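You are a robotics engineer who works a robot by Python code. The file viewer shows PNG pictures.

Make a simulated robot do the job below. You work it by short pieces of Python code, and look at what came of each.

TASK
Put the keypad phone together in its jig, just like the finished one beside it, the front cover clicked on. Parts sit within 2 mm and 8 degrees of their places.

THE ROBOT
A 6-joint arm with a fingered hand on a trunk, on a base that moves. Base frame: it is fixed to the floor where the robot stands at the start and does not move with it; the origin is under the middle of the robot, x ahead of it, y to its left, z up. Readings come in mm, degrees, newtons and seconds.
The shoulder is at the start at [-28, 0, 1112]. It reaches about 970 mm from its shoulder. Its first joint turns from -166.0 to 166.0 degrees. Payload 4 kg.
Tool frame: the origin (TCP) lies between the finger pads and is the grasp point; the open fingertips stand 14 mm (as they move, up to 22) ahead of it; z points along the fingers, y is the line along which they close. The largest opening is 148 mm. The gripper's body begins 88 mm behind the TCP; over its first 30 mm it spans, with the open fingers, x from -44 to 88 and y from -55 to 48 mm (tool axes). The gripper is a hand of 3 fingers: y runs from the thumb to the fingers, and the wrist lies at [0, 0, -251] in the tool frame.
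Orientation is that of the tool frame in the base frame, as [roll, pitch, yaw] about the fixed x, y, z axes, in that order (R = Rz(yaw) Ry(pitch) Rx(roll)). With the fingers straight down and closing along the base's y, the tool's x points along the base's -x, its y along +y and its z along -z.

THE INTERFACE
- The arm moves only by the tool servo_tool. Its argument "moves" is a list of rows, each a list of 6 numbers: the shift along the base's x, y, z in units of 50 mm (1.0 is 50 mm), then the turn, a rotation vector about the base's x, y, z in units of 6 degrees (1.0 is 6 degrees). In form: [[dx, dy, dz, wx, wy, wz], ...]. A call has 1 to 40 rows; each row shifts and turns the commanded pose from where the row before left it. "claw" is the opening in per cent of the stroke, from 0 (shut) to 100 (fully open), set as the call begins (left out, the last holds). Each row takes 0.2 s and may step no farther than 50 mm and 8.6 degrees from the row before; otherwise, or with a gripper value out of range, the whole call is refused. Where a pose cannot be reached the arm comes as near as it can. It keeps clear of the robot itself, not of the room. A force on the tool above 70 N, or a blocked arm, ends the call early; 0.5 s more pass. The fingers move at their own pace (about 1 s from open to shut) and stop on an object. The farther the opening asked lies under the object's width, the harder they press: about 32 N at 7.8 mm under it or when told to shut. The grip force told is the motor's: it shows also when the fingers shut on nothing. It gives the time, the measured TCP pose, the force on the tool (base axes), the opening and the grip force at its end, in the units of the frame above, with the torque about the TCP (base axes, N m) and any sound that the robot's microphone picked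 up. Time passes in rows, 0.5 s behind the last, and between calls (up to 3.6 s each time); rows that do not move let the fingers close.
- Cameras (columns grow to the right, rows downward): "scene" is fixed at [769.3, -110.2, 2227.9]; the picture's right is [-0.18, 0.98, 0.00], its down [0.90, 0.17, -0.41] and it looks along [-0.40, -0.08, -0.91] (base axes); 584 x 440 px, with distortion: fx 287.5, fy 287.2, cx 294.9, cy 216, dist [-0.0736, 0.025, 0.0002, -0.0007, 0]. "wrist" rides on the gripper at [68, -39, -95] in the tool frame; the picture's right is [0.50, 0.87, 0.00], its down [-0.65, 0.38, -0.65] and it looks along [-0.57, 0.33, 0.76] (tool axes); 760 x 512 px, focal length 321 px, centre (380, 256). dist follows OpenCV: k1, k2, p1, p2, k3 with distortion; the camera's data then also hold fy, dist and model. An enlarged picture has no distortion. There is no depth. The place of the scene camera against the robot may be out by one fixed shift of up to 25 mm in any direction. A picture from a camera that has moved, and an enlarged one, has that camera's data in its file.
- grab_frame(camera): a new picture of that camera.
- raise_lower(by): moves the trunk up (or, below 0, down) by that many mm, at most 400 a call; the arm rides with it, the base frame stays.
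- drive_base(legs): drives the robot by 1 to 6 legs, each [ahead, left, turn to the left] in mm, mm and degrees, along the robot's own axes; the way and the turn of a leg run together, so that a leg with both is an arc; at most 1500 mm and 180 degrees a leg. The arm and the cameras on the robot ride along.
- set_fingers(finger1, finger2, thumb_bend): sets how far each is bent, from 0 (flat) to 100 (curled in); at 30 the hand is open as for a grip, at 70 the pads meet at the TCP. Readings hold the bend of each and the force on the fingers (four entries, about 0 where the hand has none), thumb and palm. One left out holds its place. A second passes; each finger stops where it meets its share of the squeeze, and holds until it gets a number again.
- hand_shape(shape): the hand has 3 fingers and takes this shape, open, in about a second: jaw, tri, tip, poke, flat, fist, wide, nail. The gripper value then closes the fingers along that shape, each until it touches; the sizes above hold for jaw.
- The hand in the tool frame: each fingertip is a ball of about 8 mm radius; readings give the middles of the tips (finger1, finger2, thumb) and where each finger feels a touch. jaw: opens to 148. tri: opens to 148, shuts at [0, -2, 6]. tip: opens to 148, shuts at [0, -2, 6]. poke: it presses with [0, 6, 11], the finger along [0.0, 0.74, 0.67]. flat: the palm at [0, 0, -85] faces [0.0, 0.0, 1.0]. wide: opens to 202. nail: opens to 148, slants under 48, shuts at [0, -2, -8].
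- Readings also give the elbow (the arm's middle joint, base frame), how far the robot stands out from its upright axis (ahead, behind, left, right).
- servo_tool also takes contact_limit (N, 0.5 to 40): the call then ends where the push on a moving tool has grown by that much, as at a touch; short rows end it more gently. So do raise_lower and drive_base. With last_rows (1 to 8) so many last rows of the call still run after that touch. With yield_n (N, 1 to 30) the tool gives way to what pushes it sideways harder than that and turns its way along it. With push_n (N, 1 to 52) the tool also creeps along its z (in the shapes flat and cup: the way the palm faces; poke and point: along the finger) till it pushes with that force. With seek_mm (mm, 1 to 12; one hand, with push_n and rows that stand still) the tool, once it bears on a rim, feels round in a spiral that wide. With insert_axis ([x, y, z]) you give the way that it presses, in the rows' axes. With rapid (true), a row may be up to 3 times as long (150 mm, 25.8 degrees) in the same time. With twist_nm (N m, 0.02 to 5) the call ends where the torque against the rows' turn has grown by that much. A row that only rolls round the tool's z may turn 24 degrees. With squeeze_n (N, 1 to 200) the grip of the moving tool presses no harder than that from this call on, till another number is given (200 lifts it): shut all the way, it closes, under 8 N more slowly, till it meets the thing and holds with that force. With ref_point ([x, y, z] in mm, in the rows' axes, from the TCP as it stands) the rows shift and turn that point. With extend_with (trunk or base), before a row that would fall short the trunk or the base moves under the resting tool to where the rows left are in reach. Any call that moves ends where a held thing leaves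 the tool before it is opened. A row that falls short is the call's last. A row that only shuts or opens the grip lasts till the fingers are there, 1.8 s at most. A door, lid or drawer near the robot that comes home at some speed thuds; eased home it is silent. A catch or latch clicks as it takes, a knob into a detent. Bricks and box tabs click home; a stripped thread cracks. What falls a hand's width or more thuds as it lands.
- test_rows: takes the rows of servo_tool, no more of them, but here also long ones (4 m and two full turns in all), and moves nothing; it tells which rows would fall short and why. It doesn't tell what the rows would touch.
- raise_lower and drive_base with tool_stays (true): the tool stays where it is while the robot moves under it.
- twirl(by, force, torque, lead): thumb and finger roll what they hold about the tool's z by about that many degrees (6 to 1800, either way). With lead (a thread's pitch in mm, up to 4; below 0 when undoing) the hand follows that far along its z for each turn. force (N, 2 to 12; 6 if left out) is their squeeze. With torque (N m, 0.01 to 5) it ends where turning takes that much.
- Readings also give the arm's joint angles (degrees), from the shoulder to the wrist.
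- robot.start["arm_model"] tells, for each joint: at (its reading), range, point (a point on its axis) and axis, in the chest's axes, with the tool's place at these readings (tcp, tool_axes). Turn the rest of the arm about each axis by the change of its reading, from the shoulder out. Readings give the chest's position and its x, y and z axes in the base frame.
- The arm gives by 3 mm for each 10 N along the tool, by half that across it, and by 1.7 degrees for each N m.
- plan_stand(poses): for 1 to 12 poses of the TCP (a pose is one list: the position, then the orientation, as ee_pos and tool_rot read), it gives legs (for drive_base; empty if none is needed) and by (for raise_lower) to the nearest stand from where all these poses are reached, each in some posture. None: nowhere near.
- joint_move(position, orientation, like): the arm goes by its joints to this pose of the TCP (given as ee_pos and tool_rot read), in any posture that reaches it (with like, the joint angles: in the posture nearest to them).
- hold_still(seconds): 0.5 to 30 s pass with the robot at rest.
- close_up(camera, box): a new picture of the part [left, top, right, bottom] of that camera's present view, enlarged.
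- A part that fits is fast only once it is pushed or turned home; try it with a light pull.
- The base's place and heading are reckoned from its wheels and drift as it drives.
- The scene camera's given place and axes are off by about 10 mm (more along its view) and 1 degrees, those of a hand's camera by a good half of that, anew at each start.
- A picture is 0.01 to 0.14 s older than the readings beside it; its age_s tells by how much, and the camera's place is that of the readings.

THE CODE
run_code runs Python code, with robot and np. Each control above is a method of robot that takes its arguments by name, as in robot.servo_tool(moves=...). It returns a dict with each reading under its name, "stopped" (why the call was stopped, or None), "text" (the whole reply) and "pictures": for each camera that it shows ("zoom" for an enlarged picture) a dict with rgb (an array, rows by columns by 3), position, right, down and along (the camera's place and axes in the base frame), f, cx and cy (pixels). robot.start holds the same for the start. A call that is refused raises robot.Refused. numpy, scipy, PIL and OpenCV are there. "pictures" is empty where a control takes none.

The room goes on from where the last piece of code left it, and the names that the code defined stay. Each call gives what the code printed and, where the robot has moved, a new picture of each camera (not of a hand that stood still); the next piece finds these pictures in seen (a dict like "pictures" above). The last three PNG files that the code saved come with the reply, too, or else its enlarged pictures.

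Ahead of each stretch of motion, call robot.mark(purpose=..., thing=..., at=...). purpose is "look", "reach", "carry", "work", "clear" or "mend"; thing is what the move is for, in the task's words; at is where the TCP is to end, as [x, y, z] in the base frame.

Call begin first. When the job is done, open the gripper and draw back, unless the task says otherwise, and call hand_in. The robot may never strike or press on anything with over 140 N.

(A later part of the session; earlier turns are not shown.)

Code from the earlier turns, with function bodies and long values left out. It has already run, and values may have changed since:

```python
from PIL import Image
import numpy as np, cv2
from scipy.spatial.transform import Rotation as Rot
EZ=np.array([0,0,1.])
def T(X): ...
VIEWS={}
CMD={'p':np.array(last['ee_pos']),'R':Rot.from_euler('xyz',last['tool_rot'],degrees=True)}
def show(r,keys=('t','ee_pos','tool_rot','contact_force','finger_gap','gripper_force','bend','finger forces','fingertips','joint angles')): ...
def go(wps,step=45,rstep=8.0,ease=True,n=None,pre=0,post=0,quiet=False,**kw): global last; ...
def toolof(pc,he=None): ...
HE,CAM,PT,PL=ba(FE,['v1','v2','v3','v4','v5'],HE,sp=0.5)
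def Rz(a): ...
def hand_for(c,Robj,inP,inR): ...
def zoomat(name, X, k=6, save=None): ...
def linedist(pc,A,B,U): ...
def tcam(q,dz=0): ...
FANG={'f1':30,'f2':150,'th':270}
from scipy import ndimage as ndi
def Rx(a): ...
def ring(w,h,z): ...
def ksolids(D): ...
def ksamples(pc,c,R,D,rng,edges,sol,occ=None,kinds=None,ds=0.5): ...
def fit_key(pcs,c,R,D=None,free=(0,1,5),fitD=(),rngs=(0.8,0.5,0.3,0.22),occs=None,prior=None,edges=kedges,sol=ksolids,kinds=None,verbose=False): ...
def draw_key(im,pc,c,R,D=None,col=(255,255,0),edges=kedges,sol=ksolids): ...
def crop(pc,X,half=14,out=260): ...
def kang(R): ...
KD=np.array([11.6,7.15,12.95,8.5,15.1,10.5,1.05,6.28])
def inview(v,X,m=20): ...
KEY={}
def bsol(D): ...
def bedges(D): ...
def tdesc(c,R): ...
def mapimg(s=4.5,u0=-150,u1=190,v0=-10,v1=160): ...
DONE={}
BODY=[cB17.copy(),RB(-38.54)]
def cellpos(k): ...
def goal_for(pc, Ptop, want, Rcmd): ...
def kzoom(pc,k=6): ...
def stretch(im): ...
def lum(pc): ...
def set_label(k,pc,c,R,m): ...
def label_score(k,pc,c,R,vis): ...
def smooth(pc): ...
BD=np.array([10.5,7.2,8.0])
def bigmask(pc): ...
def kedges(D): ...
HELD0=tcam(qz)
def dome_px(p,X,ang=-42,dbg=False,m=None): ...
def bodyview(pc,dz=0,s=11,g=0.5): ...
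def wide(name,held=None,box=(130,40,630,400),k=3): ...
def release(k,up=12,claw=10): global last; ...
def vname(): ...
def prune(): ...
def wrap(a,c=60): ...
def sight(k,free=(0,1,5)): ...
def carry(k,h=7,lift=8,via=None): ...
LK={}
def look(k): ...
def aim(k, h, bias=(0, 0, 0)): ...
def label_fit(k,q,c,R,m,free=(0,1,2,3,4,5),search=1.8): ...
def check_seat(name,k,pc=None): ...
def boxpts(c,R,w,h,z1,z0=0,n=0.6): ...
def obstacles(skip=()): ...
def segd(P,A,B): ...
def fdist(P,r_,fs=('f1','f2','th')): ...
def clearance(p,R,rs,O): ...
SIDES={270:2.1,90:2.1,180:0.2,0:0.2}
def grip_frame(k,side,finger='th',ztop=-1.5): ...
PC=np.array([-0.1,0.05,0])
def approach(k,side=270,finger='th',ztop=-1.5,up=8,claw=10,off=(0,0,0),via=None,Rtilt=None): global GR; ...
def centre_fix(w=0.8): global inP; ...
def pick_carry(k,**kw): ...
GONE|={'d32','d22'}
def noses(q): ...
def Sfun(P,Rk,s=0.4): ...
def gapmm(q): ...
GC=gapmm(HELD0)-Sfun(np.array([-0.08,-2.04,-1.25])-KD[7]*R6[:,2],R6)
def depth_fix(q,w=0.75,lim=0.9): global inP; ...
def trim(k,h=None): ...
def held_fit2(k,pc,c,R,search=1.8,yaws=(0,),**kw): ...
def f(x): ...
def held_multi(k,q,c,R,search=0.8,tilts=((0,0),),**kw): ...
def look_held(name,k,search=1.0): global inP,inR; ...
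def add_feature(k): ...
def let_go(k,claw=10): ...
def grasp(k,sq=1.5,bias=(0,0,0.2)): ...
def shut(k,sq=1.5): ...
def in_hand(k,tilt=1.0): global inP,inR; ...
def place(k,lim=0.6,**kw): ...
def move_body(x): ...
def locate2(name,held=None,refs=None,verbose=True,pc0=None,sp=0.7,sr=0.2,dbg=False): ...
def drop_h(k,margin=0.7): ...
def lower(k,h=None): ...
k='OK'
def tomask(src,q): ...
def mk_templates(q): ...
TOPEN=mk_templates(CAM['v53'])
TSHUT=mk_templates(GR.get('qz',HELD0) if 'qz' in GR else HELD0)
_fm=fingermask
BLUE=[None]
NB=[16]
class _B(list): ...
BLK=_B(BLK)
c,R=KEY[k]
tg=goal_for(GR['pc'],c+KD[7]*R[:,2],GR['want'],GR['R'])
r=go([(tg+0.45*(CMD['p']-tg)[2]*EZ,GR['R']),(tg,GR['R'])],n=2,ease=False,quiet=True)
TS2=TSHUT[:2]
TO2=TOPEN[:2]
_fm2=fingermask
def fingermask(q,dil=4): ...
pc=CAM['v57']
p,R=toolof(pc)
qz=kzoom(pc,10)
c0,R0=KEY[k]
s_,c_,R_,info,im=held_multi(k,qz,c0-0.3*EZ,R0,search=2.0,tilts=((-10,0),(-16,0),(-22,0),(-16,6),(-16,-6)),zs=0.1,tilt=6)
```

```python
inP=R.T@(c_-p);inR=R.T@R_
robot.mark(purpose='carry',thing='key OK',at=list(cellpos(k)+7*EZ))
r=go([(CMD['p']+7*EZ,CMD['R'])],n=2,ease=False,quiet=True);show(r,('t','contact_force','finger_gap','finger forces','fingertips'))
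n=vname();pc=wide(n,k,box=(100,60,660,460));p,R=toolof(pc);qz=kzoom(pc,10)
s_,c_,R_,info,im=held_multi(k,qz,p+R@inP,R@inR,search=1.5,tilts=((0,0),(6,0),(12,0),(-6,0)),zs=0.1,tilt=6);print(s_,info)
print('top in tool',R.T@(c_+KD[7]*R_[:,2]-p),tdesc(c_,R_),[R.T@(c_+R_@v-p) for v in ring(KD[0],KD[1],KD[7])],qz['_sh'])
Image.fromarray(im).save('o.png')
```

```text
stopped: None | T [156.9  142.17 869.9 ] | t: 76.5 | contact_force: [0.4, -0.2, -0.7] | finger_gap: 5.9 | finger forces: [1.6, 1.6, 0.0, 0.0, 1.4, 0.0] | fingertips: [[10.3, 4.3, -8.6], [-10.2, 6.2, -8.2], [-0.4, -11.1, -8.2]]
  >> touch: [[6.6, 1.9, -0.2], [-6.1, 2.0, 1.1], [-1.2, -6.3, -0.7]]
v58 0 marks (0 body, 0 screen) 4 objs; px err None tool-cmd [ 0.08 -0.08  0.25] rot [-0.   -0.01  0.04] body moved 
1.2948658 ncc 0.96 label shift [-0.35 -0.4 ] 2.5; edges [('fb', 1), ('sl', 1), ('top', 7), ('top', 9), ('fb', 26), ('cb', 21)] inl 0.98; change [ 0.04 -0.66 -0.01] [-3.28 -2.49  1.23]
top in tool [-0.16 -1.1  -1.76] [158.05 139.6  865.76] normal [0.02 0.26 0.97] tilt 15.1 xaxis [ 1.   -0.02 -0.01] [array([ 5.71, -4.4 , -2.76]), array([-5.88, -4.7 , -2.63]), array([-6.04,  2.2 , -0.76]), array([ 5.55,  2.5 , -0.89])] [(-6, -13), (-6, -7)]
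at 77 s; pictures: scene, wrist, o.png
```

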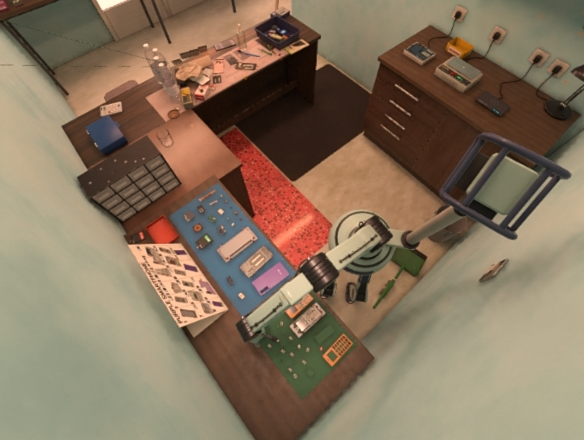

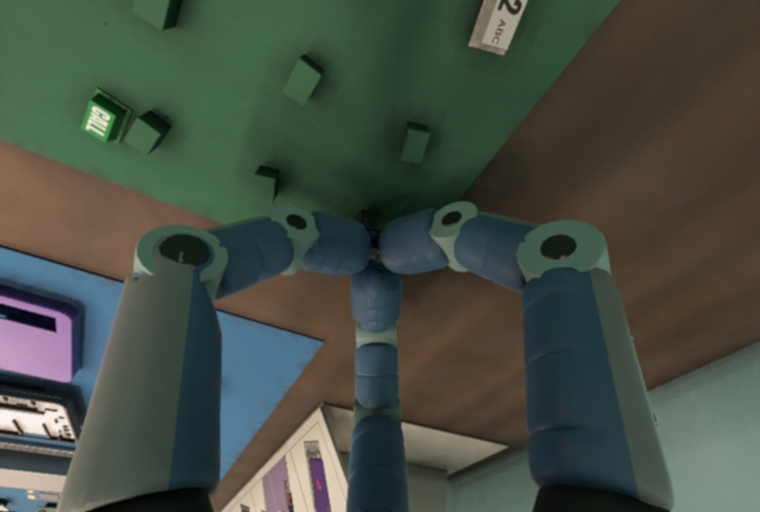

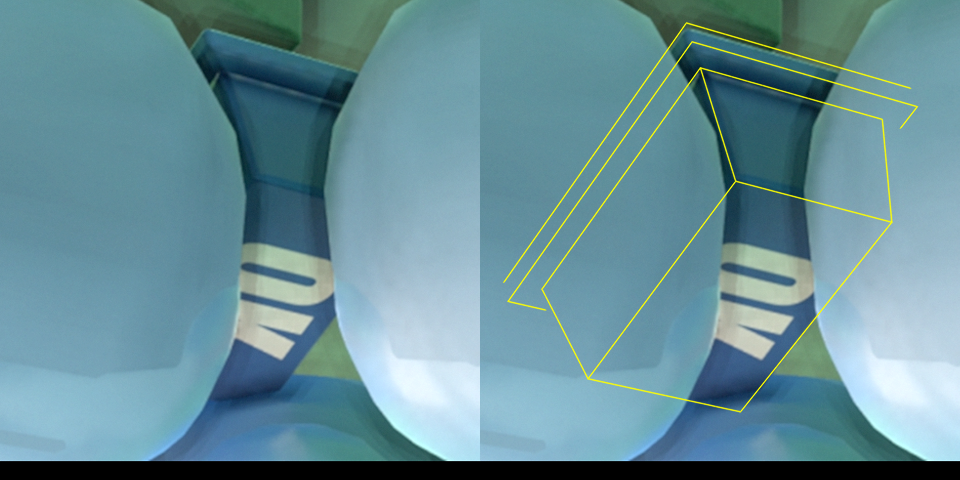

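```python
inP=R.T@(c_-p);inR=R.T@R_
o=tcam(VIEWS['v1'])['position'];d=inP+KD[7]*inR[:,2]-o;inP=inP-0.25*d/d[2]
def phone_obs(k):
    O=[(kk,boxpts(DONE[kk][0],BODY[1],KD[0]+0.6,KD[1]+0.6,KD[7])) for kk in DONE if kk!=k]
    wl=[[x,y,1.7] for x in (-25.5,-8.5,8.5,25.5) for y in np.arange(-62.4,12.7,1)]+[[x,y,1.7] for x in np.arange(-25.5,25.6,1) for y in np.arange(-62.4,12.7,12.5)]
    O.append(('walls',BODY[0]+np.array(wl)@BODY[1].T));O.append(('screen',boxpts(BODY[0]+BODY[1]@[0,35,0],BODY[1],44,36,2.3,n=1)));return O
def drop_h(k,margin=0.7):
    O=phone_obs(k);p,R=toolof(LK['pc'])
    for h in np.arange(2.0,8,0.1):
        if clearance(p+cellpos(k)+h*EZ-LK['c'],R,(10.5,12,15),O)[0]>=margin: return round(float(h),1)
O=phone_obs(k)
for left in (0,3,6):
    pT,RT=hand_for(cellpos(k)+2*EZ,BODY[1]@Rx(-left),inP,inR);print(left,clearance(pT,RT.as_matrix(),(10.5,12,15),O),RT.as_euler('xyz',degrees=True))
def carry(k,h=7,lift=8,Rkey=None):
    pT,RT=hand_for(cellpos(k),BODY[1] if Rkey is None else Rkey,inP,inR);robot.mark(purpose='carry',thing=f'key {k}',at=list(pT))
    p0=CMD['p'].copy();d=pT-p0;d[2]=0;L=np.linalg.norm(d);hv=pT+h*EZ+BODY[1]@[-0.4,0.2,0.4]
    dR=(RT*CMD['R'].inv()).as_rotvec()
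    y0=wrap(CMD['R'].as_euler('xyz',degrees=True)[2]);y1=wrap(RT.as_euler('xyz',degrees=True)[2])
    if abs(y1-y0)>180: dR=dR-2*np.pi*dR/np.linalg.norm(dR)
    sl=lambda a:Rot.from_rotvec(a*dR)*CMD['R']
    wps=[(p0+lift*EZ,CMD['R']),(np.r_[(p0+6/L*d)[:2],max(884,p0[2]+lift+8)],sl(0.1)),(np.r_[(p0+max(22/L,0.25)*d)[:2],898],sl(0.4)),(np.r_[(p0+0.6*d)[:2],901],sl(0.75)),(hv+6*EZ-10/L*d,RT),(hv,RT)]
    r=go(wps,step=28,quiet=True);show(r,('t','contact_force','finger_gap','finger forces','joint angles'))
    return look(k)
im=carry(k,h=7.5,lift=3,Rkey=BODY[1]@Rx(-2));Image.fromarray(im).save('o.png')
```

```text
0 (-1.1, 'walls') [164.9    1.01  52.6 ]
3 (-0.2, 'walls') [167.9    0.94  52.65]
6 (0.8, 'walls') [170.9    0.87  52.7 ]
stopped: None | T [ 57.16 -68.87 890.4 ] | t: 78.9 | contact_force: [-0.7, -0.1, -0.6] | finger_gap: 6.2 | finger forces: [1.7, 1.3, 0.0, 0.0, 1.2, 0.1] | joint angles: [28.6, 16.5, 0.0, 133.4, 4.3, 10.4, 5.6]
  >> touch: [[4.5, 1.7, -0.8], [-6.0, 0.4, 0.2], [1.2, -6.0, 0.4]]
v59 15 marks (7 body, 2 screen) 12 objs; px err 0.1 tool-cmd [ 0.58  0.17 -0.35] rot [-0.1  -0.17 -0.09] body moved [-0.05 -0.01 -0.04]
1.25 ncc 0.92 label shift [-0.72 -1.26] 1.5; edge inl 0.97; change [-0.82 -1.3   0.  ] [-0.14  0.82  1.27] noses (315.0, 488.0)
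key in cell [-0.55 -0.12  7.38] yaw 1.27 tilt [ 0.65 -9.69]
at 79 s; pictures: scene, wrist, o.png
```

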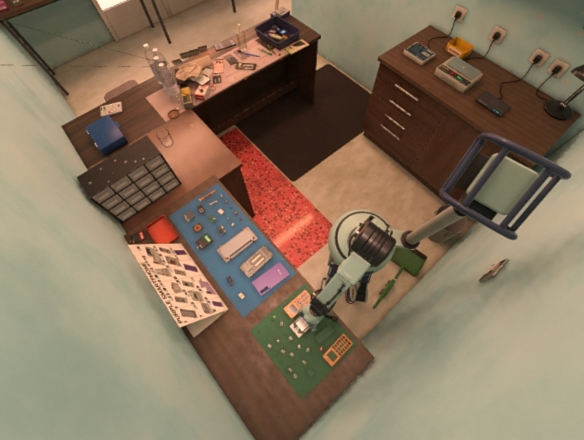

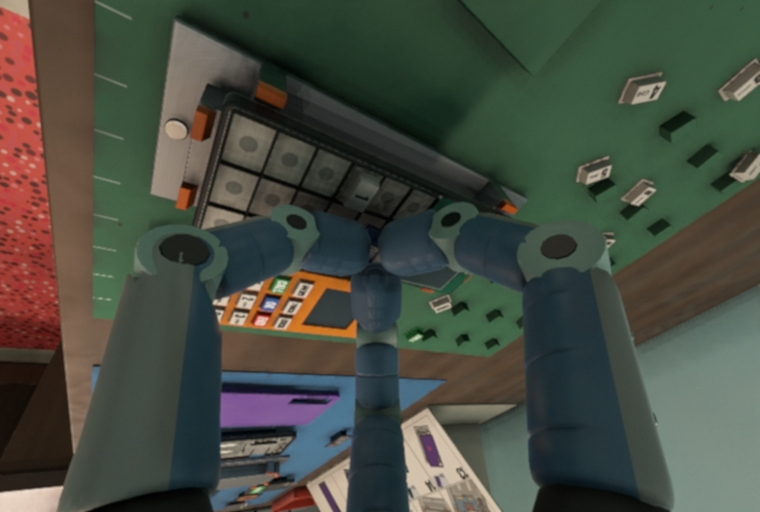

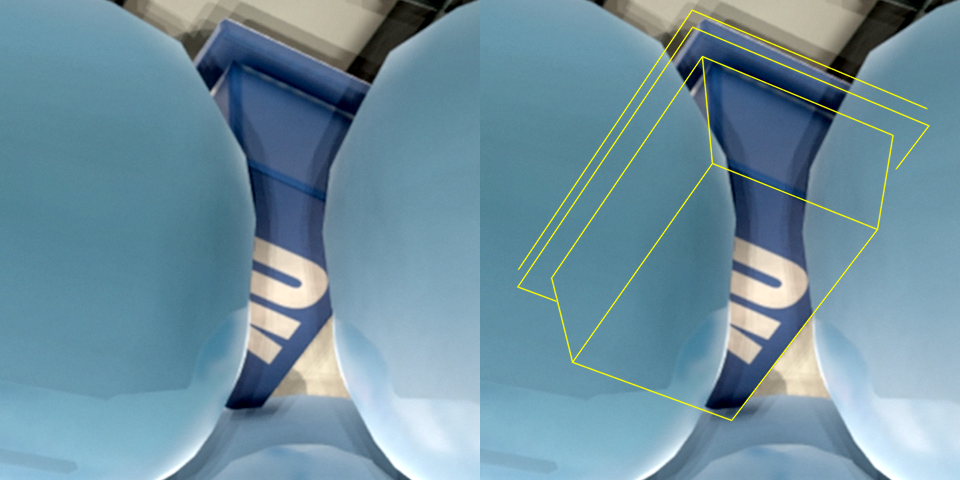

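```python
pc=LK['pc'];p,R=toolof(pc);qz=kzoom(pc,10)
s_,c_,R_,info,im=held_multi(k,qz,p+R@inP,R@inR,search=0.8,tilts=((0,0),(4,0),(8,0),(4,4),(4,-4),(-4,0)),zs=0.03,tilt=6);print(s_,info,qz['_sh'])
print('top in tool',R.T@(c_+KD[7]*R_[:,2]-p),tdesc(c_,R_),kang(R_)-kang(BODY[1]),[R.T@(c_+R_@v-p) for v in ring(KD[0],KD[1],KD[7])])
Image.fromarray(im).save('o.png')
```

```text
1.2487552 ncc 0.92 label shift [-0.01  0.02] -0.2; edges [('fb', 1), ('sl', 9), ('cb', 1), ('top', 9), ('top', 11), ('fb', 26), ('cb', 21)] inl 0.99; change [-0.02  0.01 -0.  ] [-0.03  0.09 -0.78] [(-13, -25), (-16, 7)]
top in tool [ 0.8  -2.71 -2.13] [ 57.94 -70.6  885.8 ] normal [ 0.02 -0.17  0.99] tilt 9.7 xaxis [ 1.    0.02 -0.01] 0.47762378671628625 [array([ 6.66, -6.17, -2.49]), array([-4.93, -6.38, -2.17]), array([-5.05,  0.75, -1.76]), array([ 6.54,  0.97, -2.08])]
at 79 s; pictures: o.png
```

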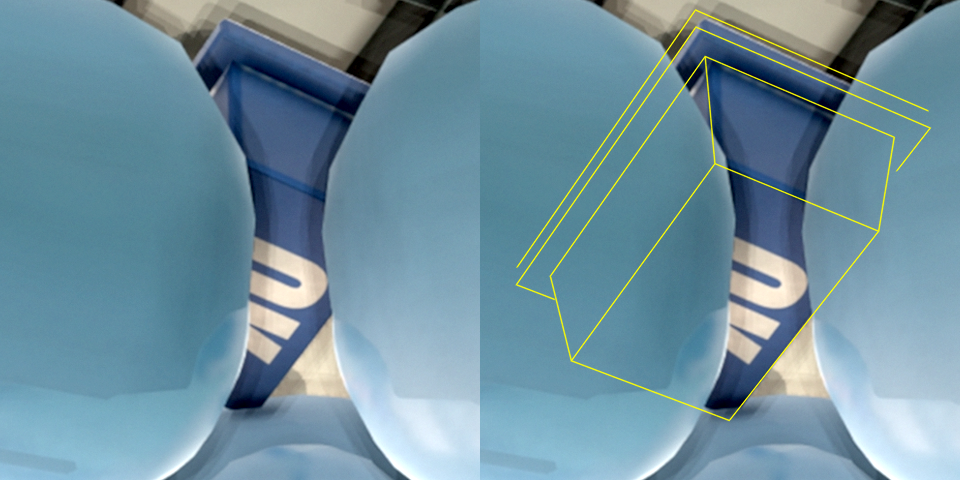

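```python
_noses=noses
def noses(q):
    if BLUE[0] is None: return _noses(q)
    im=cv2.GaussianBlur(q['rgb'].astype(np.float32),(0,0),1.2);L=[];Rr=[]
    for y in range(205,262,3):
        d=np.gradient(im[y][:,1]);L.append(290+np.argmin(d[290:355]));Rr.append(375+np.argmax(d[375:440]))
    return np.median(L),np.median(Rr)
inP=R.T@(c_-p);inR=R.T@R_;print(noses(qz));depth_fix(qz,w=1,lim=2)
def look_held(name,k,search=1.0):
    global inP,inR
    pc=wide(name,k);p,R=toolof(pc);qz=kzoom(pc,10)
    s_,c_,R_,info,im=held_multi(k,qz,p+R@inP,R@inR,search=search,zs=0.03,tilt=3)
    if float(info[4:8])<0.88 or s_<1.1:
        s_,c_,R_,info,im=held_multi(k,qz,p+R@inP,R@inR,search=1.4,tilts=((0,0),(6,0),(-6,0),(12,0),(-12,0),(0,6),(0,-6)),zs=0.03,tilt=4)
    print(round(s_,2),info[:44],info[info.index('inl'):],'noses',noses(qz))
    inP=R.T@(c_-p);inR=R.T@R_
    e=gapmm(qz)-GC-Sfun(inP,inR)-GR.get('g0',0)
    if abs(e)>0.45 and abs(e)<3:
        o=tcam(VIEWS['v1'])['position'];d=inP+KD[7]*inR[:,2]-o;d=d/d[2];dz=0.7*e/(Sfun(inP+d,inR)-Sfun(inP,inR));inP=inP+dz*d;c_=p+R@inP;print('slid in the pinch by',round(dz,2))
    cm=c_+1.5*(R_[:,2]-EZ)
    off=BODY[1].T@(cm-cellpos(k));print('key in cell',off,'yaw',round(kang(R_)-kang(BODY[1]),2),'tilt',np.degrees((BODY[1].T@R_)[:2,2]),'top in tool',inP+KD[7]*inR[:,2],'gap-S',round(e,2))
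    return pc,cm,R_,off,im
pT,RT=hand_for(cellpos(k)+3.4*EZ,BODY[1],inP,inR);print(RT.as_euler('xyz',degrees=True),clearance(pT,RT.as_matrix(),(10.5,12,15),phone_obs(k)))
Rc=RT*Rot.from_matrix(R).inv()*CMD['R'];tg=pT-BODY[1]@[0.45,-0.15,-0.45]
r=go([(tg+2.5*EZ,Rc),(tg,Rc)],n=3,ease=False,quiet=True);show(r,('t','contact_force','finger forces'));LK['h']=3.2
im=look(k);Image.fromarray(im).save('o.png')
```

```text
(318.0, 391.0)
gap says dz 1.42 top in tool now [-0.25 -2.16 -0.71]
[176.73   1.63  52.25] (5.1, '3')
stopped: None | T [ 57.52 -68.83 888.  ] | t: 80.0 | contact_force: [0.0, 0.0, 0.1] | finger forces: [0.8, 1.1, 0.0, 0.0, 0.8, 0.0]
  >> touch: [[5.7, 0.7, -0.7], [-5.6, 0.7, 0.0], [-1.8, -6.0, -0.2]]
v60 16 marks (7 body, 2 screen) 8 objs; px err 0.06 tool-cmd [ 0.49 -0.03  0.11] rot [ 0.07 -0.01 -0.15] body moved [ 0.06 -0.05  0.01]
1.27 ncc 0.92 label shift [-0.23 -0.01] -0.5; edg inl 0.93; change [-0.39  0.27  0.01] [2.92 1.05 0.54] noses (319.0, 393.0)
key in cell [-0.39  0.36  3.96] yaw 0.66 tilt [ 1.24 -2.89] top in tool [ 0.02 -2.2  -0.72] gap-S -0.17
at 80 s; pictures: scene, wrist, o.png
```

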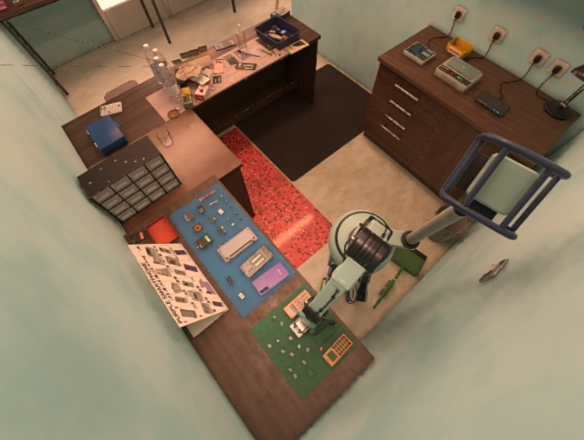

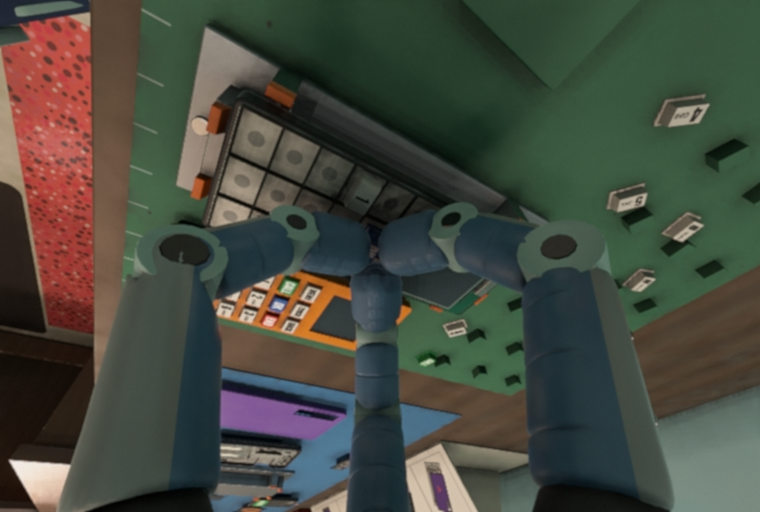

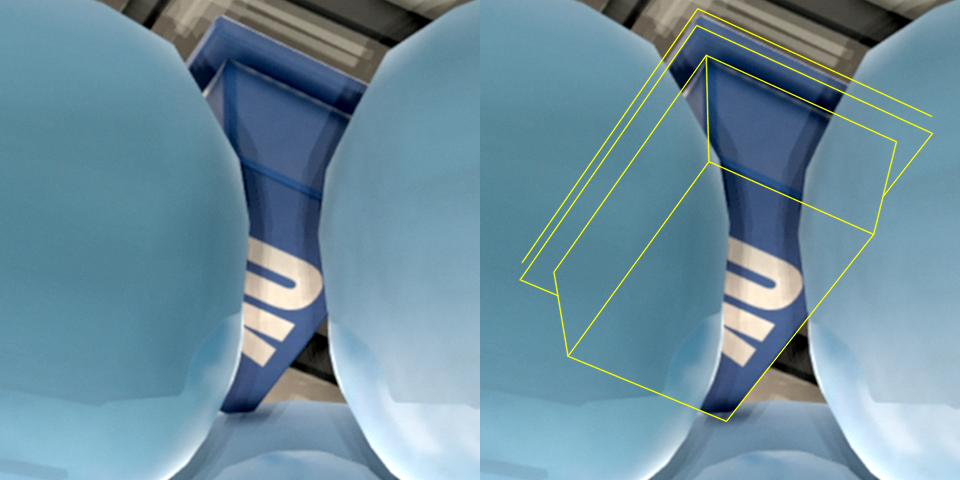

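```python
import inspect
k='OK'
im=trim(k,2.5);print(LK['off'],np.degrees(np.arccos(LK['R'][2,2])),kang(LK['R'])-kang(BODY[1]))
Image.fromarray(im).save('o.png')
```

```text
stopped: None | T [ 57.97 -68.59 887.  ] | t: 80.4 | contact_force: [-1.5, 0.2, 0.2] | finger forces: [1.3, 1.0, 0.0, 0.0, 1.4, 0.1]
  >> touch: [[6.2, 0.9, -0.6], [-5.9, 0.7, -1.2], [0.9, -6.5, 1.1]]
v61 16 marks (7 body, 2 screen) 7 objs; px err 0.09 tool-cmd [ 0.31  0.2  -0.41] rot [ 0.09 -0.02 -0.16] body moved [-0.01  0.    0.01]
1.32 ncc 0.89 label shift [-0.79 -0.29] 1.3; edge inl 0.98; change [-0.03 -0.3   0.01] [-0.56 -5.49  2.33] noses (319.0, 396.0)
slid in the pinch by 0.36
key in cell [-0.11  0.51  1.64] yaw 2.87 tilt [-4.18 -8.42] top in tool [ 0.4  -2.44 -0.34] gap-S -0.84
[-0.11  0.51  1.64] 9.444763321208027 2.8671998128429053
at 80 s; pictures: scene, wrist, o.png
```

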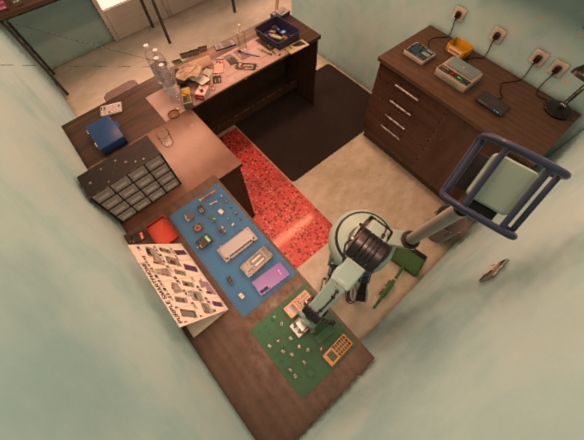

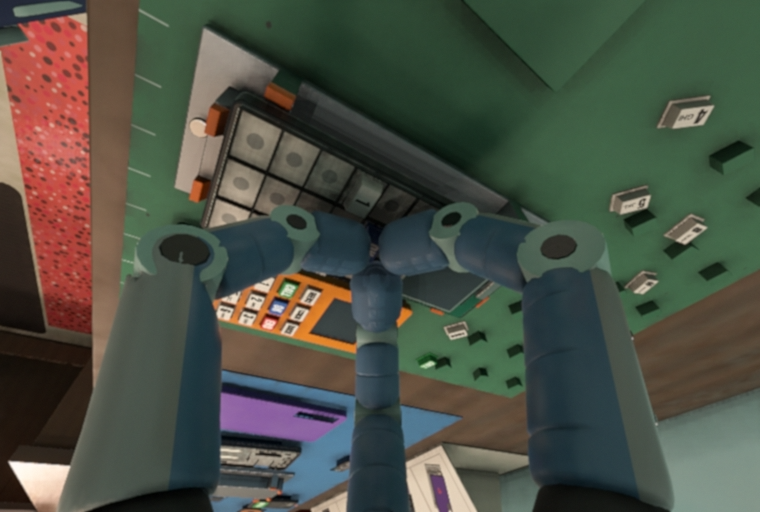

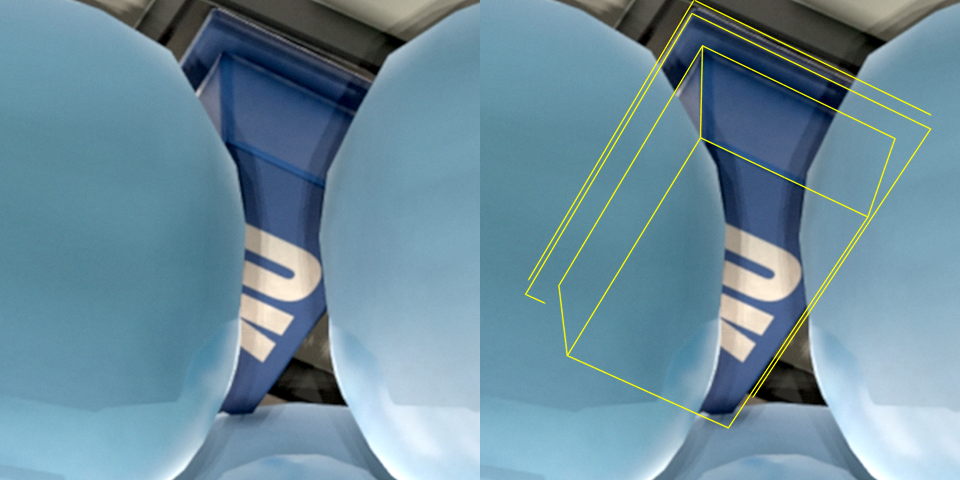

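```python
BLUE[0]=TO2
im=let_go('OK');BLUE[0]=None
Image.fromarray(im).save('o.png')
```

```text
stopped: None | T [ 57.15 -70.43 898.6 ] | t: 82.0 | ee_pos: [648.3, -79.3, 898.6] | contact_force: [0.0, 0.3, 0.0] | finger_gap: 14.1 | fingertips: [[12.6, 7.1, -8.1], [-13.5, 7.0, -7.7], [0.5, -15.3, -7.9]]
v62 21 marks (12 body, 2 screen) 10 objs; px err 0.08 tool-cmd [ 0.2   0.06 -0.05] rot [ 0.04  0.05 -0.12] body moved [-0.03 -0.01  0.01]
SEAT OK if flat: offset [0.12 0.17] yaw 1.0 ncc 0.989 | free tilt [0.65 0.37] ncc 0.994
at 82 s; pictures: scene, wrist, o.png
```

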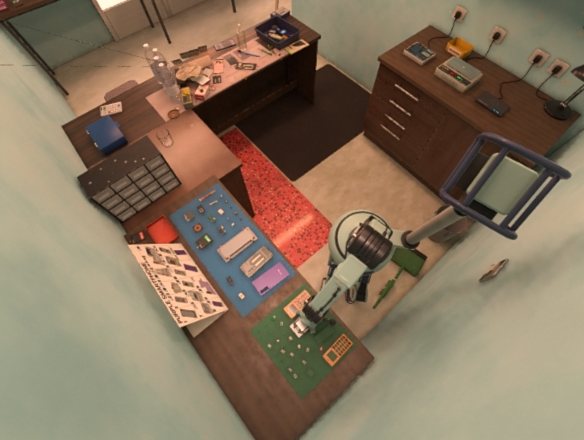

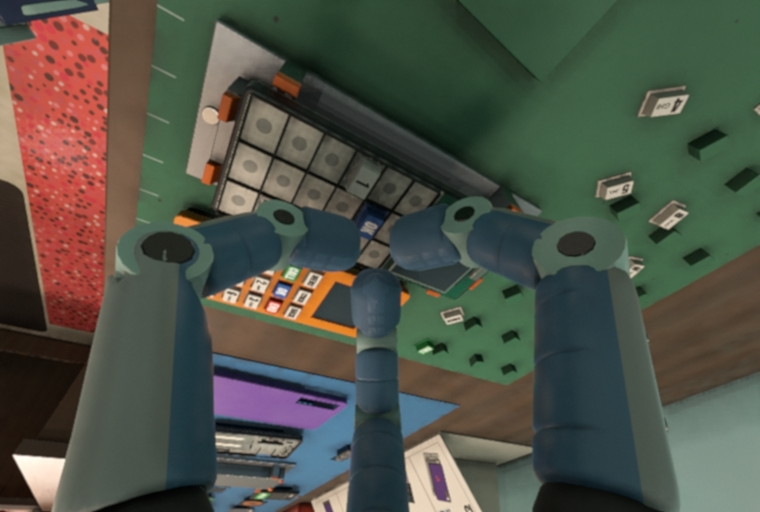

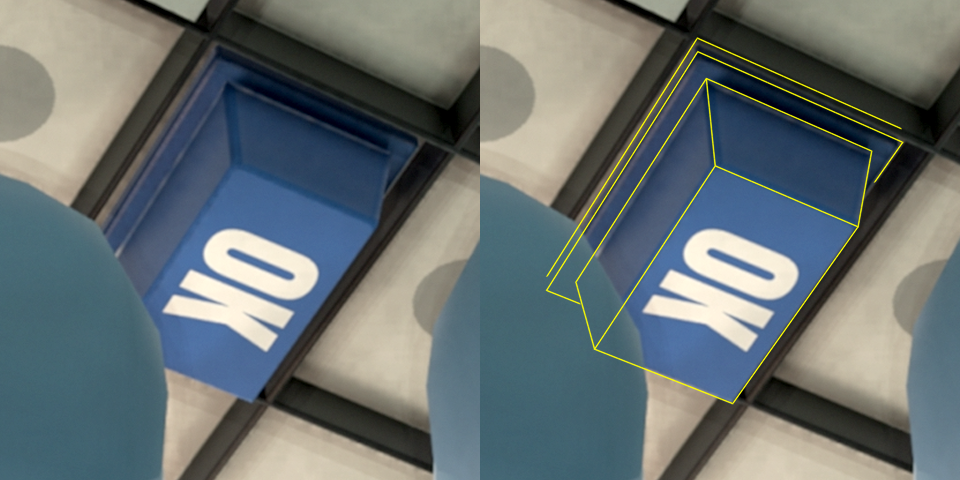

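```python
print(FANG,SIDES,PC,GC,KD)
im,P=mapimg();Image.fromarray(im).save('o.png')
for k in KEY:
    if k not in DONE: print(k,T(KEY[k][0]).round(1),round(wrap(kang(KEY[k][1])+39.5),1))
print([T(c).round(1) for c,R in BLK])
```

```text
{'f1': 30, 'f2': 150, 'th': 270} {270: 2.1, 90: 2.1, 180: 0.2, 0: 0.2} [-0.1   0.05  0.  ] -8.812966299624904 [11.6   7.15 12.95  8.5  15.1  10.5   1.05  6.28]
MENU [-83.4 124.2 850.6] -12.5
# [ 26.6 103.8 850.6] 17.4
2 [ 79.7 135.1 858.6] 16.8
8 [ -8.6  82.3 850.6] 10.4
0 [-65.8  61.1 850.6] 3.4
5 [ -3.9  37.5 850.6] -40.0
7 [ 46.2  44.  850.6] 0.1
TORCH [120.2  35.8 850.6] -35.5
CALL [163.4  43.2 850.6] -13.2
END [-63.5  18.7 850.6] 126.5
4 [-38.2  16.6 850.6] -51.9
BACK [ 71.9  93.7 856.2] -15.5
* [-50.6 126.4 855.6] 8.3
[array([-40.1, 133. , 850.6]), array([ -0.3, 133.6, 850.6]), array([ 39.7, 134.3, 850.6]), array([119.6, 135.6, 850.6]), array([-39.5,  93. , 850.6]), array([  0.5,  93.6, 850.6]), array([ 40.4,  94.3, 850.6]), array([ 80.4,  94.9, 850.6]), array([-38.8,  53.1, 850.6]), array([  1.1,  53.5, 850.6]), array([ 41. ,  54.3, 850.6]), array([ 81. ,  54.9, 850.6]), array([160.7,  56.3, 850.6]), array([120.5,  96.1, 850.6]), array([160.4,  96.7, 850.6]), array([120.5,  55.3, 850.6]), array([ 79.7, 134.9, 850.6]), array([159.6, 136.2, 850.6])]
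at 82 s; pictures: o.png
```

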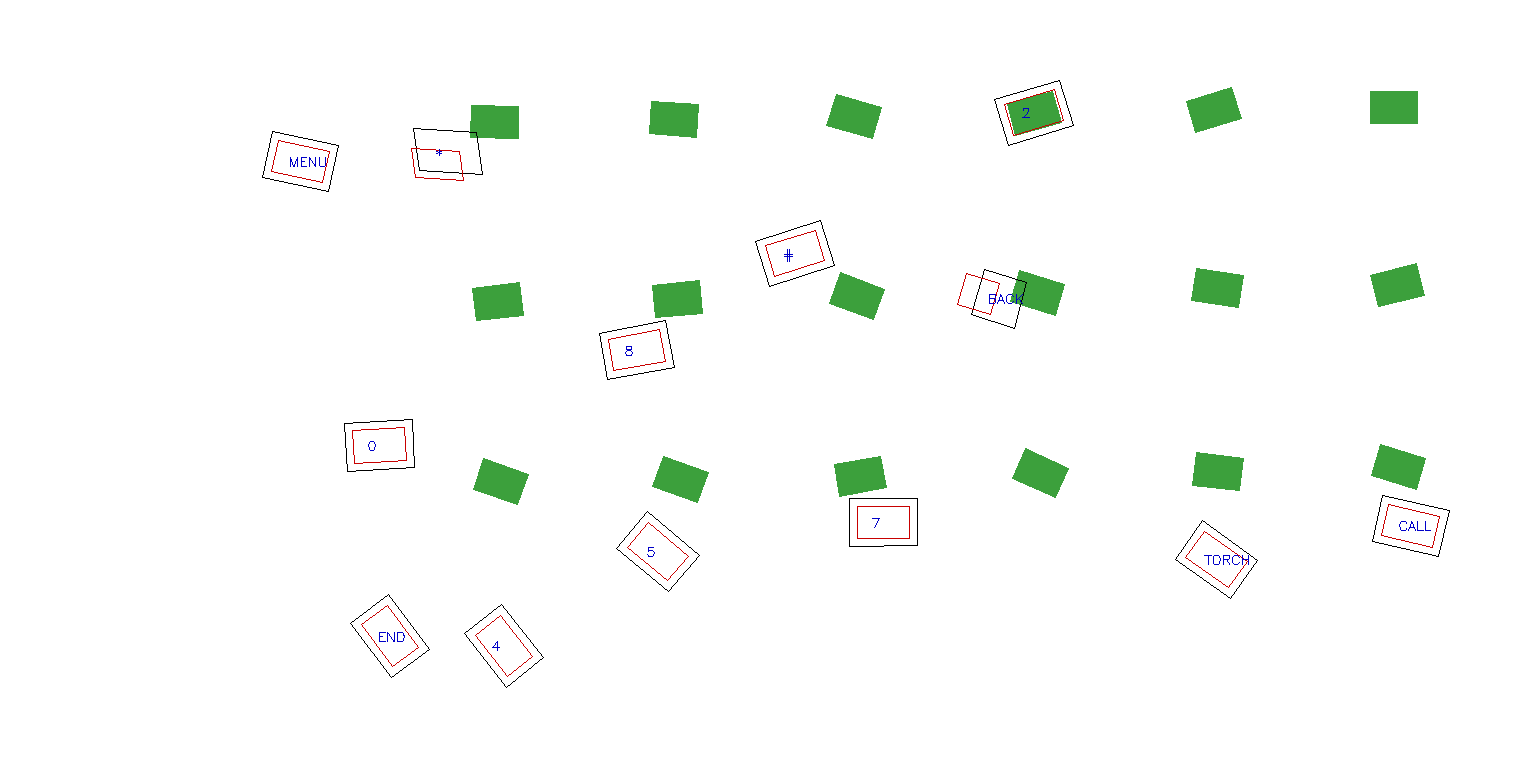

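```python
k='2'
g,Rg,want,yaw=grip_frame(k,270);print(yaw,clearance(g,Rg.as_matrix(),(10.5,12,15),[o for o in obstacles((k,)) if o[0]!='blk16']))
ok=pick_carry(k)
if ok: depth_fix(GR['qz'],w=0.5);print('tilt in hand',np.degrees(np.arccos(abs(inR[2,2]))))
```

```text
67.25882943516046 (9.2, 'BACK')
stopped: None | T [ 78.04 136.12 870.4 ] | t: 84.2 | tool_rot: [-179.8, -0.1, 67.2] | contact_force: [-0.4, 0.0, -0.3] | finger_gap: 14.1 | joint angles: [35.6, 45.5, 0.0, 76.9, 6.3, 51.2, -16.1]
v63 0 marks (0 body, 0 screen) 9 objs; px err None tool-cmd [ 0.45  0.14 -0.13] rot [0.1  0.25 0.06] body moved 
key moved in map [-0.1  -0.14  0.  ] 0.35 inl 0.92 top in tool [ 0.48 -2.17  6.37]
stopped: None | T [ 79.87 137.51 864.2 ] | t: 84.9 | contact_force: [-0.4, 0.3, -0.5] | finger forces: [0.1, 0.0, 0.0, 0.1, 0.0, 0.1]
stopped: None | T [ 78.14 136.47 863.6 ] | t: 85.9 | contact_force: [-0.2, 0.7, 1.4] | finger_gap: 5.8 | finger forces: [2.0, 1.5, 0.0, 0.0, 1.5, 0.0] | fingertips: [[10.2, 5.9, -7.7], [-10.1, 5.7, -7.9], [0.1, -11.4, -8.0]]
  >> touch: [[5.6, 2.0, -0.8], [-5.9, 2.0, -0.8], [-1.2, -4.7, -1.0]]
v64 0 marks (0 body, 0 screen) 10 objs; px err None tool-cmd [-0.32 -0.22  0.29] rot [-0.3  -0.18 -0.13] body moved 
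1.1 ncc 0.92 label shift [-1.49 -0.67] -1.2; edg inl 0.96; change [-1.41 -0.67 -0.  ] [-0.12 -0.35 -0.75]
top in tool [ 0.5  -2.59 -0.88] noses (327.0, 414.0) gap-S -0.35
gap says dz 0.21 top in tool now [ 0.42 -2.55 -0.77]
tilt in hand 0.07648063432086756
at 86 s; pictures: scene, wrist, o.png
```

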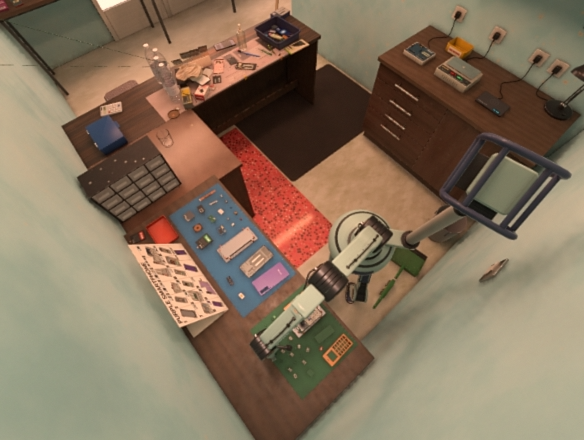

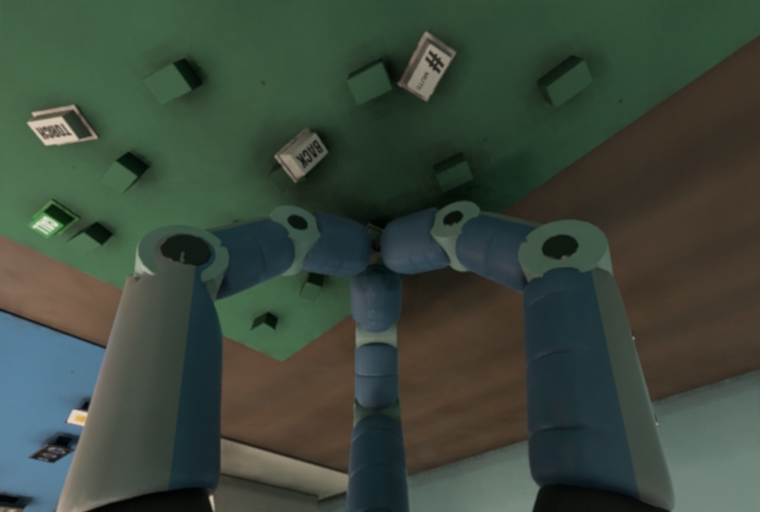

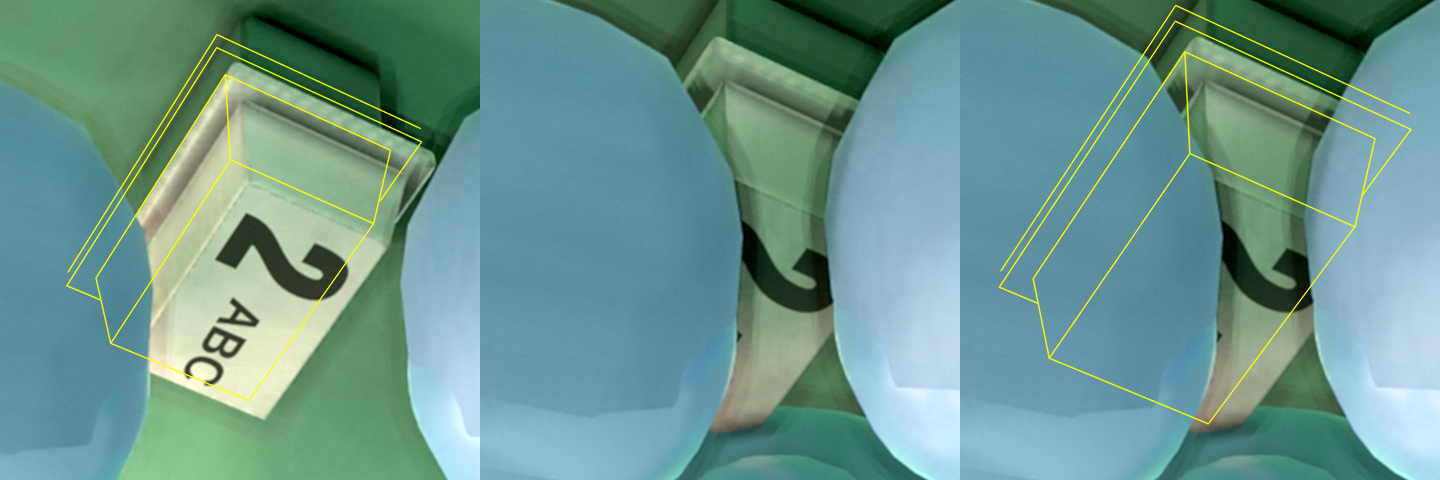

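```python
def edge_score(q,c,R,m,kinds=('top','sl','cb','fb')):
    sc=q['f']/np.linalg.norm(q['position']-c);ss=ksamples(q,c,R,KD,0.1,kedges,ksolids,m,kinds,ds=0.25);E=kedges(KD);t=0
    for ei,U,w,_ in ss:
        d=linedist(q,c+R@E[ei][0],c+R@E[ei][1],U)/sc;t+=(w*np.exp(-0.5*(d/0.09)**2)).sum()*(1.5 if E[ei][2]=='top' else 1)
    return t
def fit_key_ms(q,c,R,m,search=1.6,free=(0,1,5),yaws=(0,)):
    out=[]
    for dx in np.arange(-search,search+.01,0.8):
        for dy in np.arange(-search,search+.01,0.8):
            for a in yaws:
                try: c_,R_,_,info=fit_key([q],c+R@[dx,dy,0],R@Rz(a),free=free,occs=[m],kinds=('top','sl','cb'),rngs=(0.7,0.4,0.25))
                except Exception as e: continue
                out.append((edge_score(q,c_,R_,m),c_,R_,info))
    out.sort(key=lambda t:-t[0]);second=next((o[0] for o in out if np.linalg.norm(o[1]-out[0][1])>0.4),0)
    print('edge score',round(out[0][0]),'runner-up',round(second));return out[0][1:]
def sight(k,free=(0,1,5),search=1.6):
    GONE.add('k'+k);n=vname();prune()
    pc=wide(n,k,box=(100,60,660,460));p,R=toolof(pc);q=zoomat(n,KEY[k][0]+3*EZ,k=9);m=fingermask(q,dil=8)
    c_,R_,info=fit_key_ms(q,*KEY[k],m,search=search,free=free)
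    print('key moved in map',T(c_)-T(KEY[k][0]),round(kang(R_)-kang(KEY[k][1]),2),'inl',round(info['inl'],2),'top in tool',R.T@(c_+KD[7]*R_[:,2]-p))
    KEY[k]=(c_,R_);set_label(k,q,c_,R_,m);GR['pc']=pc;GR['q']=q
    qq=crop(q,c_+3*EZ,11,480);im=stretch(qq['rgb']);draw_key(im,qq,c_,R_);return im
q=crop(CAM['v63'],KEY['2'][0]+3*EZ,16,720);m=fingermask(q,dil=8)
c_,R_,info=fit_key_ms(q,*KEY['2'],m,search=2.4);print(T(c_)-T(KEY['2'][0]),kang(R_)-kang(KEY['2'][1]))
qq=crop(q,c_+3*EZ,11,480);im=stretch(qq['rgb']);draw_key(im,qq,c_,R_)
Image.fromarray(im).save('o.png')
```

```text
edge score 245 runner-up 196
[0.3  1.33 0.  ] -0.030214604216631358
at 86 s; pictures: o.png
```

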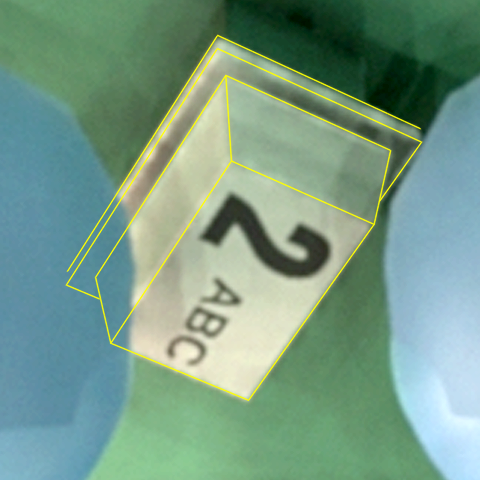

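```python
KEY['2']=(c_,R_);set_label('2',q,c_,R_,m)
im=in_hand('2');depth_fix(GR['qz'],w=0.5);print('tilt in hand',np.degrees(np.arccos(abs(inR[2,2]))),inR)
Image.fromarray(im).save('o.png')
```

```text
v65 0 marks (0 body, 0 screen) 10 objs; px err None tool-cmd [-0.36 -0.21  0.33] rot [-0.24 -0.15 -0.14] body moved 
1.31 ncc 0.83 label shift [-1.49 -0.76] -3.5; edg inl 0.99; change [-1.41 -0.57  0.  ] [ 0.39 -0.38 -0.7 ]
top in tool [-0.21 -1.39 -0.83] noses (327.0, 414.0) gap-S 0.9
gap says dz -0.55 top in tool now [-0.   -1.5  -1.11]
tilt in hand 0.4572414003874446 [[-1.   -0.01  0.  ]
 [-0.01  1.   -0.01]
 [-0.   -0.01 -1.  ]]
at 86 s; pictures: o.png
```

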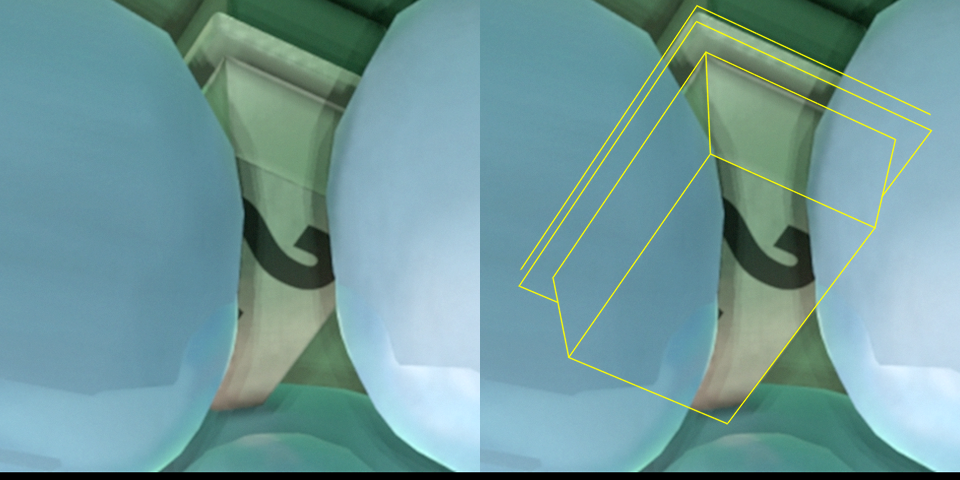

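```python
place('2')
```

```text
stopped: None | T [ 58.23 -81.33 890.7 ] | t: 88.4 | contact_force: [-0.4, 0.3, 0.3] | finger_gap: 6.1 | finger forces: [1.3, 1.3, 0.1, 0.0, 1.2, 0.0] | joint angles: [30.4, 19.7, 0.0, 125.1, 9.4, 29.0, 0.1]
  >> touch: [[5.5, 1.9, 0.1], [-5.5, 2.0, -1.3], [0.0, -6.4, -0.1]]
v66 15 marks (5 body, 3 screen) 5 objs; px err 0.07 tool-cmd [ 0.58  0.14 -0.59] rot [ 0.13  0.08 -0.13] body moved [-0.03  0.04 -0.  ]
1.24 ncc 0.85 label shift [-0.16 -0.15] -1.4; edg inl 0.99; change [-0.57 -0.19  0.01] [-0.51  3.24 -0.09] noses (328.0, 413.0)
key in cell [0.09 0.11 6.79] yaw 0.03 tilt [-2.66  0.59] top in tool [ 0.35 -1.63 -1.07] gap-S 0.01
release height 2.5
stopped: None | T [ 57.38 -82.03 886.1 ] | t: 89.3 | contact_force: [0.4, -0.1, 0.3] | finger forces: [1.5, 1.5, 0.0, 0.0, 1.5, 0.0]
  >> touch: [[5.2, 1.9, -1.6], [-6.3, 2.0, -0.2], [0.0, -5.5, -1.0]]
v67 14 marks (4 body, 3 screen) 4 objs; px err 0.08 tool-cmd [-0.12  0.88 -0.4 ] rot [ 0.19  0.07 -0.17] body moved [0.02 0.01 0.01]
1.15 ncc 0.85 label shift [ 0.51 -0.66] -5.1; edg inl 1.00; change [-0.01  0.44  0.05] [8.38 3.98 1.36] noses (325.0, 401.0)
key in cell [-0.52  1.19  2.61] yaw 1.49 tilt [ 1.47 -7.65] top in tool [-0.08 -2.11 -1.07] gap-S -0.23
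NOT RELEASED
at 89 s; pictures: scene, wrist, o.png
```

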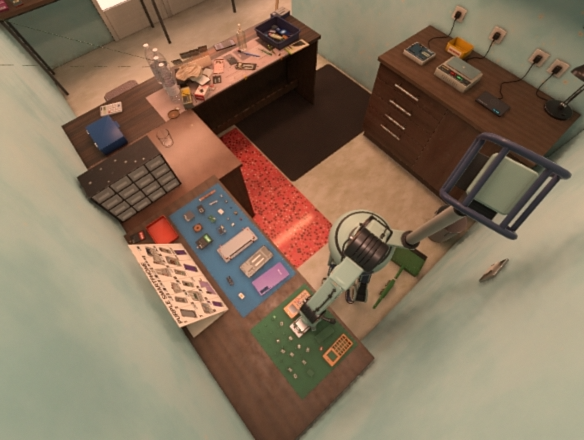

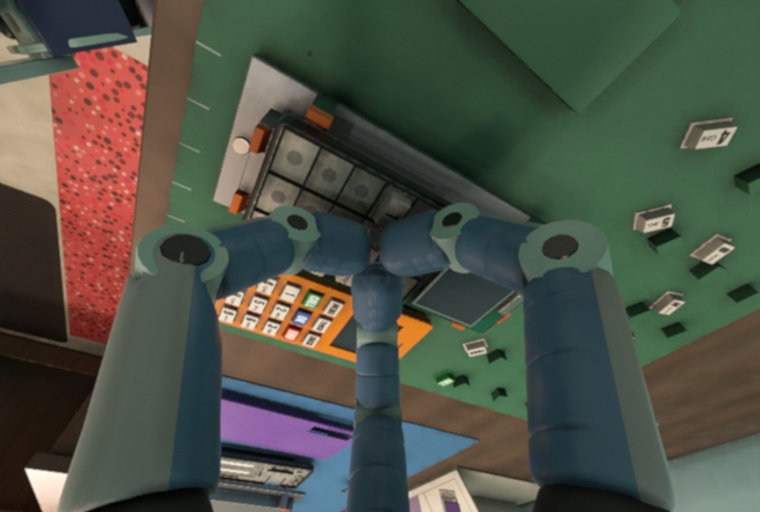

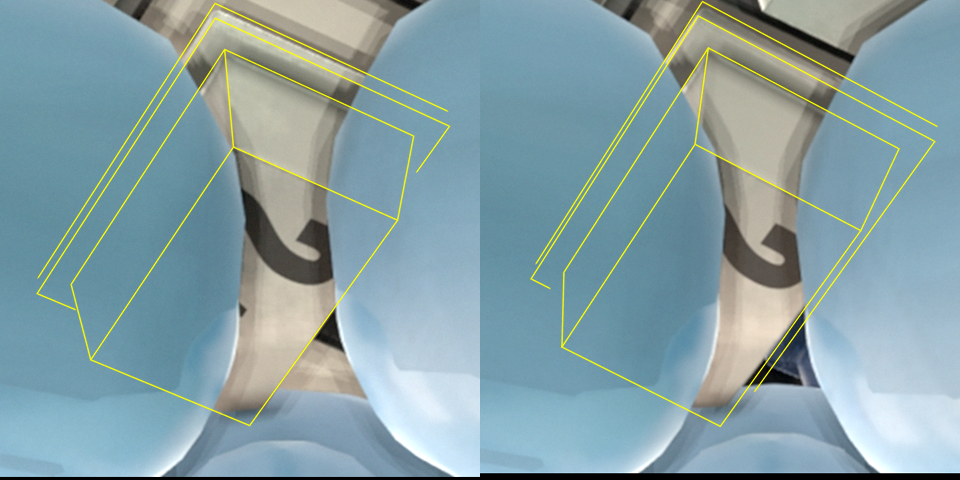

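```python
k='2'
im=trim(k,2.6)[:,480:];ims=[im]
if np.abs(LK['off'][:2]).max()<0.65 and LK['R'][2,2]>np.cos(np.radians(14)): ims.append(let_go(k)[:,480:])
else: print('NOT RELEASED')
Image.fromarray(np.hstack(ims)).save('o.png')
```

```text
stopped: None | T [ 59.17 -82.63 886.1 ] | t: 90.0 | contact_force: [0.3, 0.5, -0.6] | finger forces: [0.7, 0.9, 0.0, 0.1, 0.8, 0.0]
  >> touch: [[5.7, 2.1, -0.5], [-5.4, 1.8, 0.3], [0.2, -6.2, -1.5]]
v68 14 marks (4 body, 3 screen) 4 objs; px err 0.08 tool-cmd [ 0.61  0.85 -0.57] rot [ 0.23  0.03 -0.18] body moved [ 0.13 -0.01  0.1 ]
1.18 ncc 0.85 label shift [-0.34  0.03] -1.6; edg inl 0.99; change [-0.76 -0.59  0.02] [-5.9   3.96 -1.27] noses (328.0, 396.0)
slid in the pinch by 0.39
key in cell [ 0.53 -0.21  1.96] yaw -0.17 tilt [-0.62 -1.82] top in tool [ 0.08 -1.91 -0.63] gap-S -0.91
stopped: None | T [ 58.6  -82.72 897.5 ] | t: 91.7 | ee_pos: [637.9, -72.6, 897.5] | contact_force: [0.4, 0.5, 0.5] | finger_gap: 14.6 | fingertips: [[12.8, 7.0, -8.2], [-13.7, 8.6, -7.5], [0.2, -15.1, -7.3]]
v69 20 marks (9 body, 2 screen) 5 objs; px err 0.07 tool-cmd [ 0.7   0.82 -0.33] rot [ 0.17  0.1  -0.13] body moved [-0.01 -0.04  0.01]
SEAT 2 if flat: offset [-0.1   0.39] yaw 0.6 ncc 0.904 | free tilt [-0.1  -0.73] ncc 0.905
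at 92 s; pictures: scene, wrist, o.png
```

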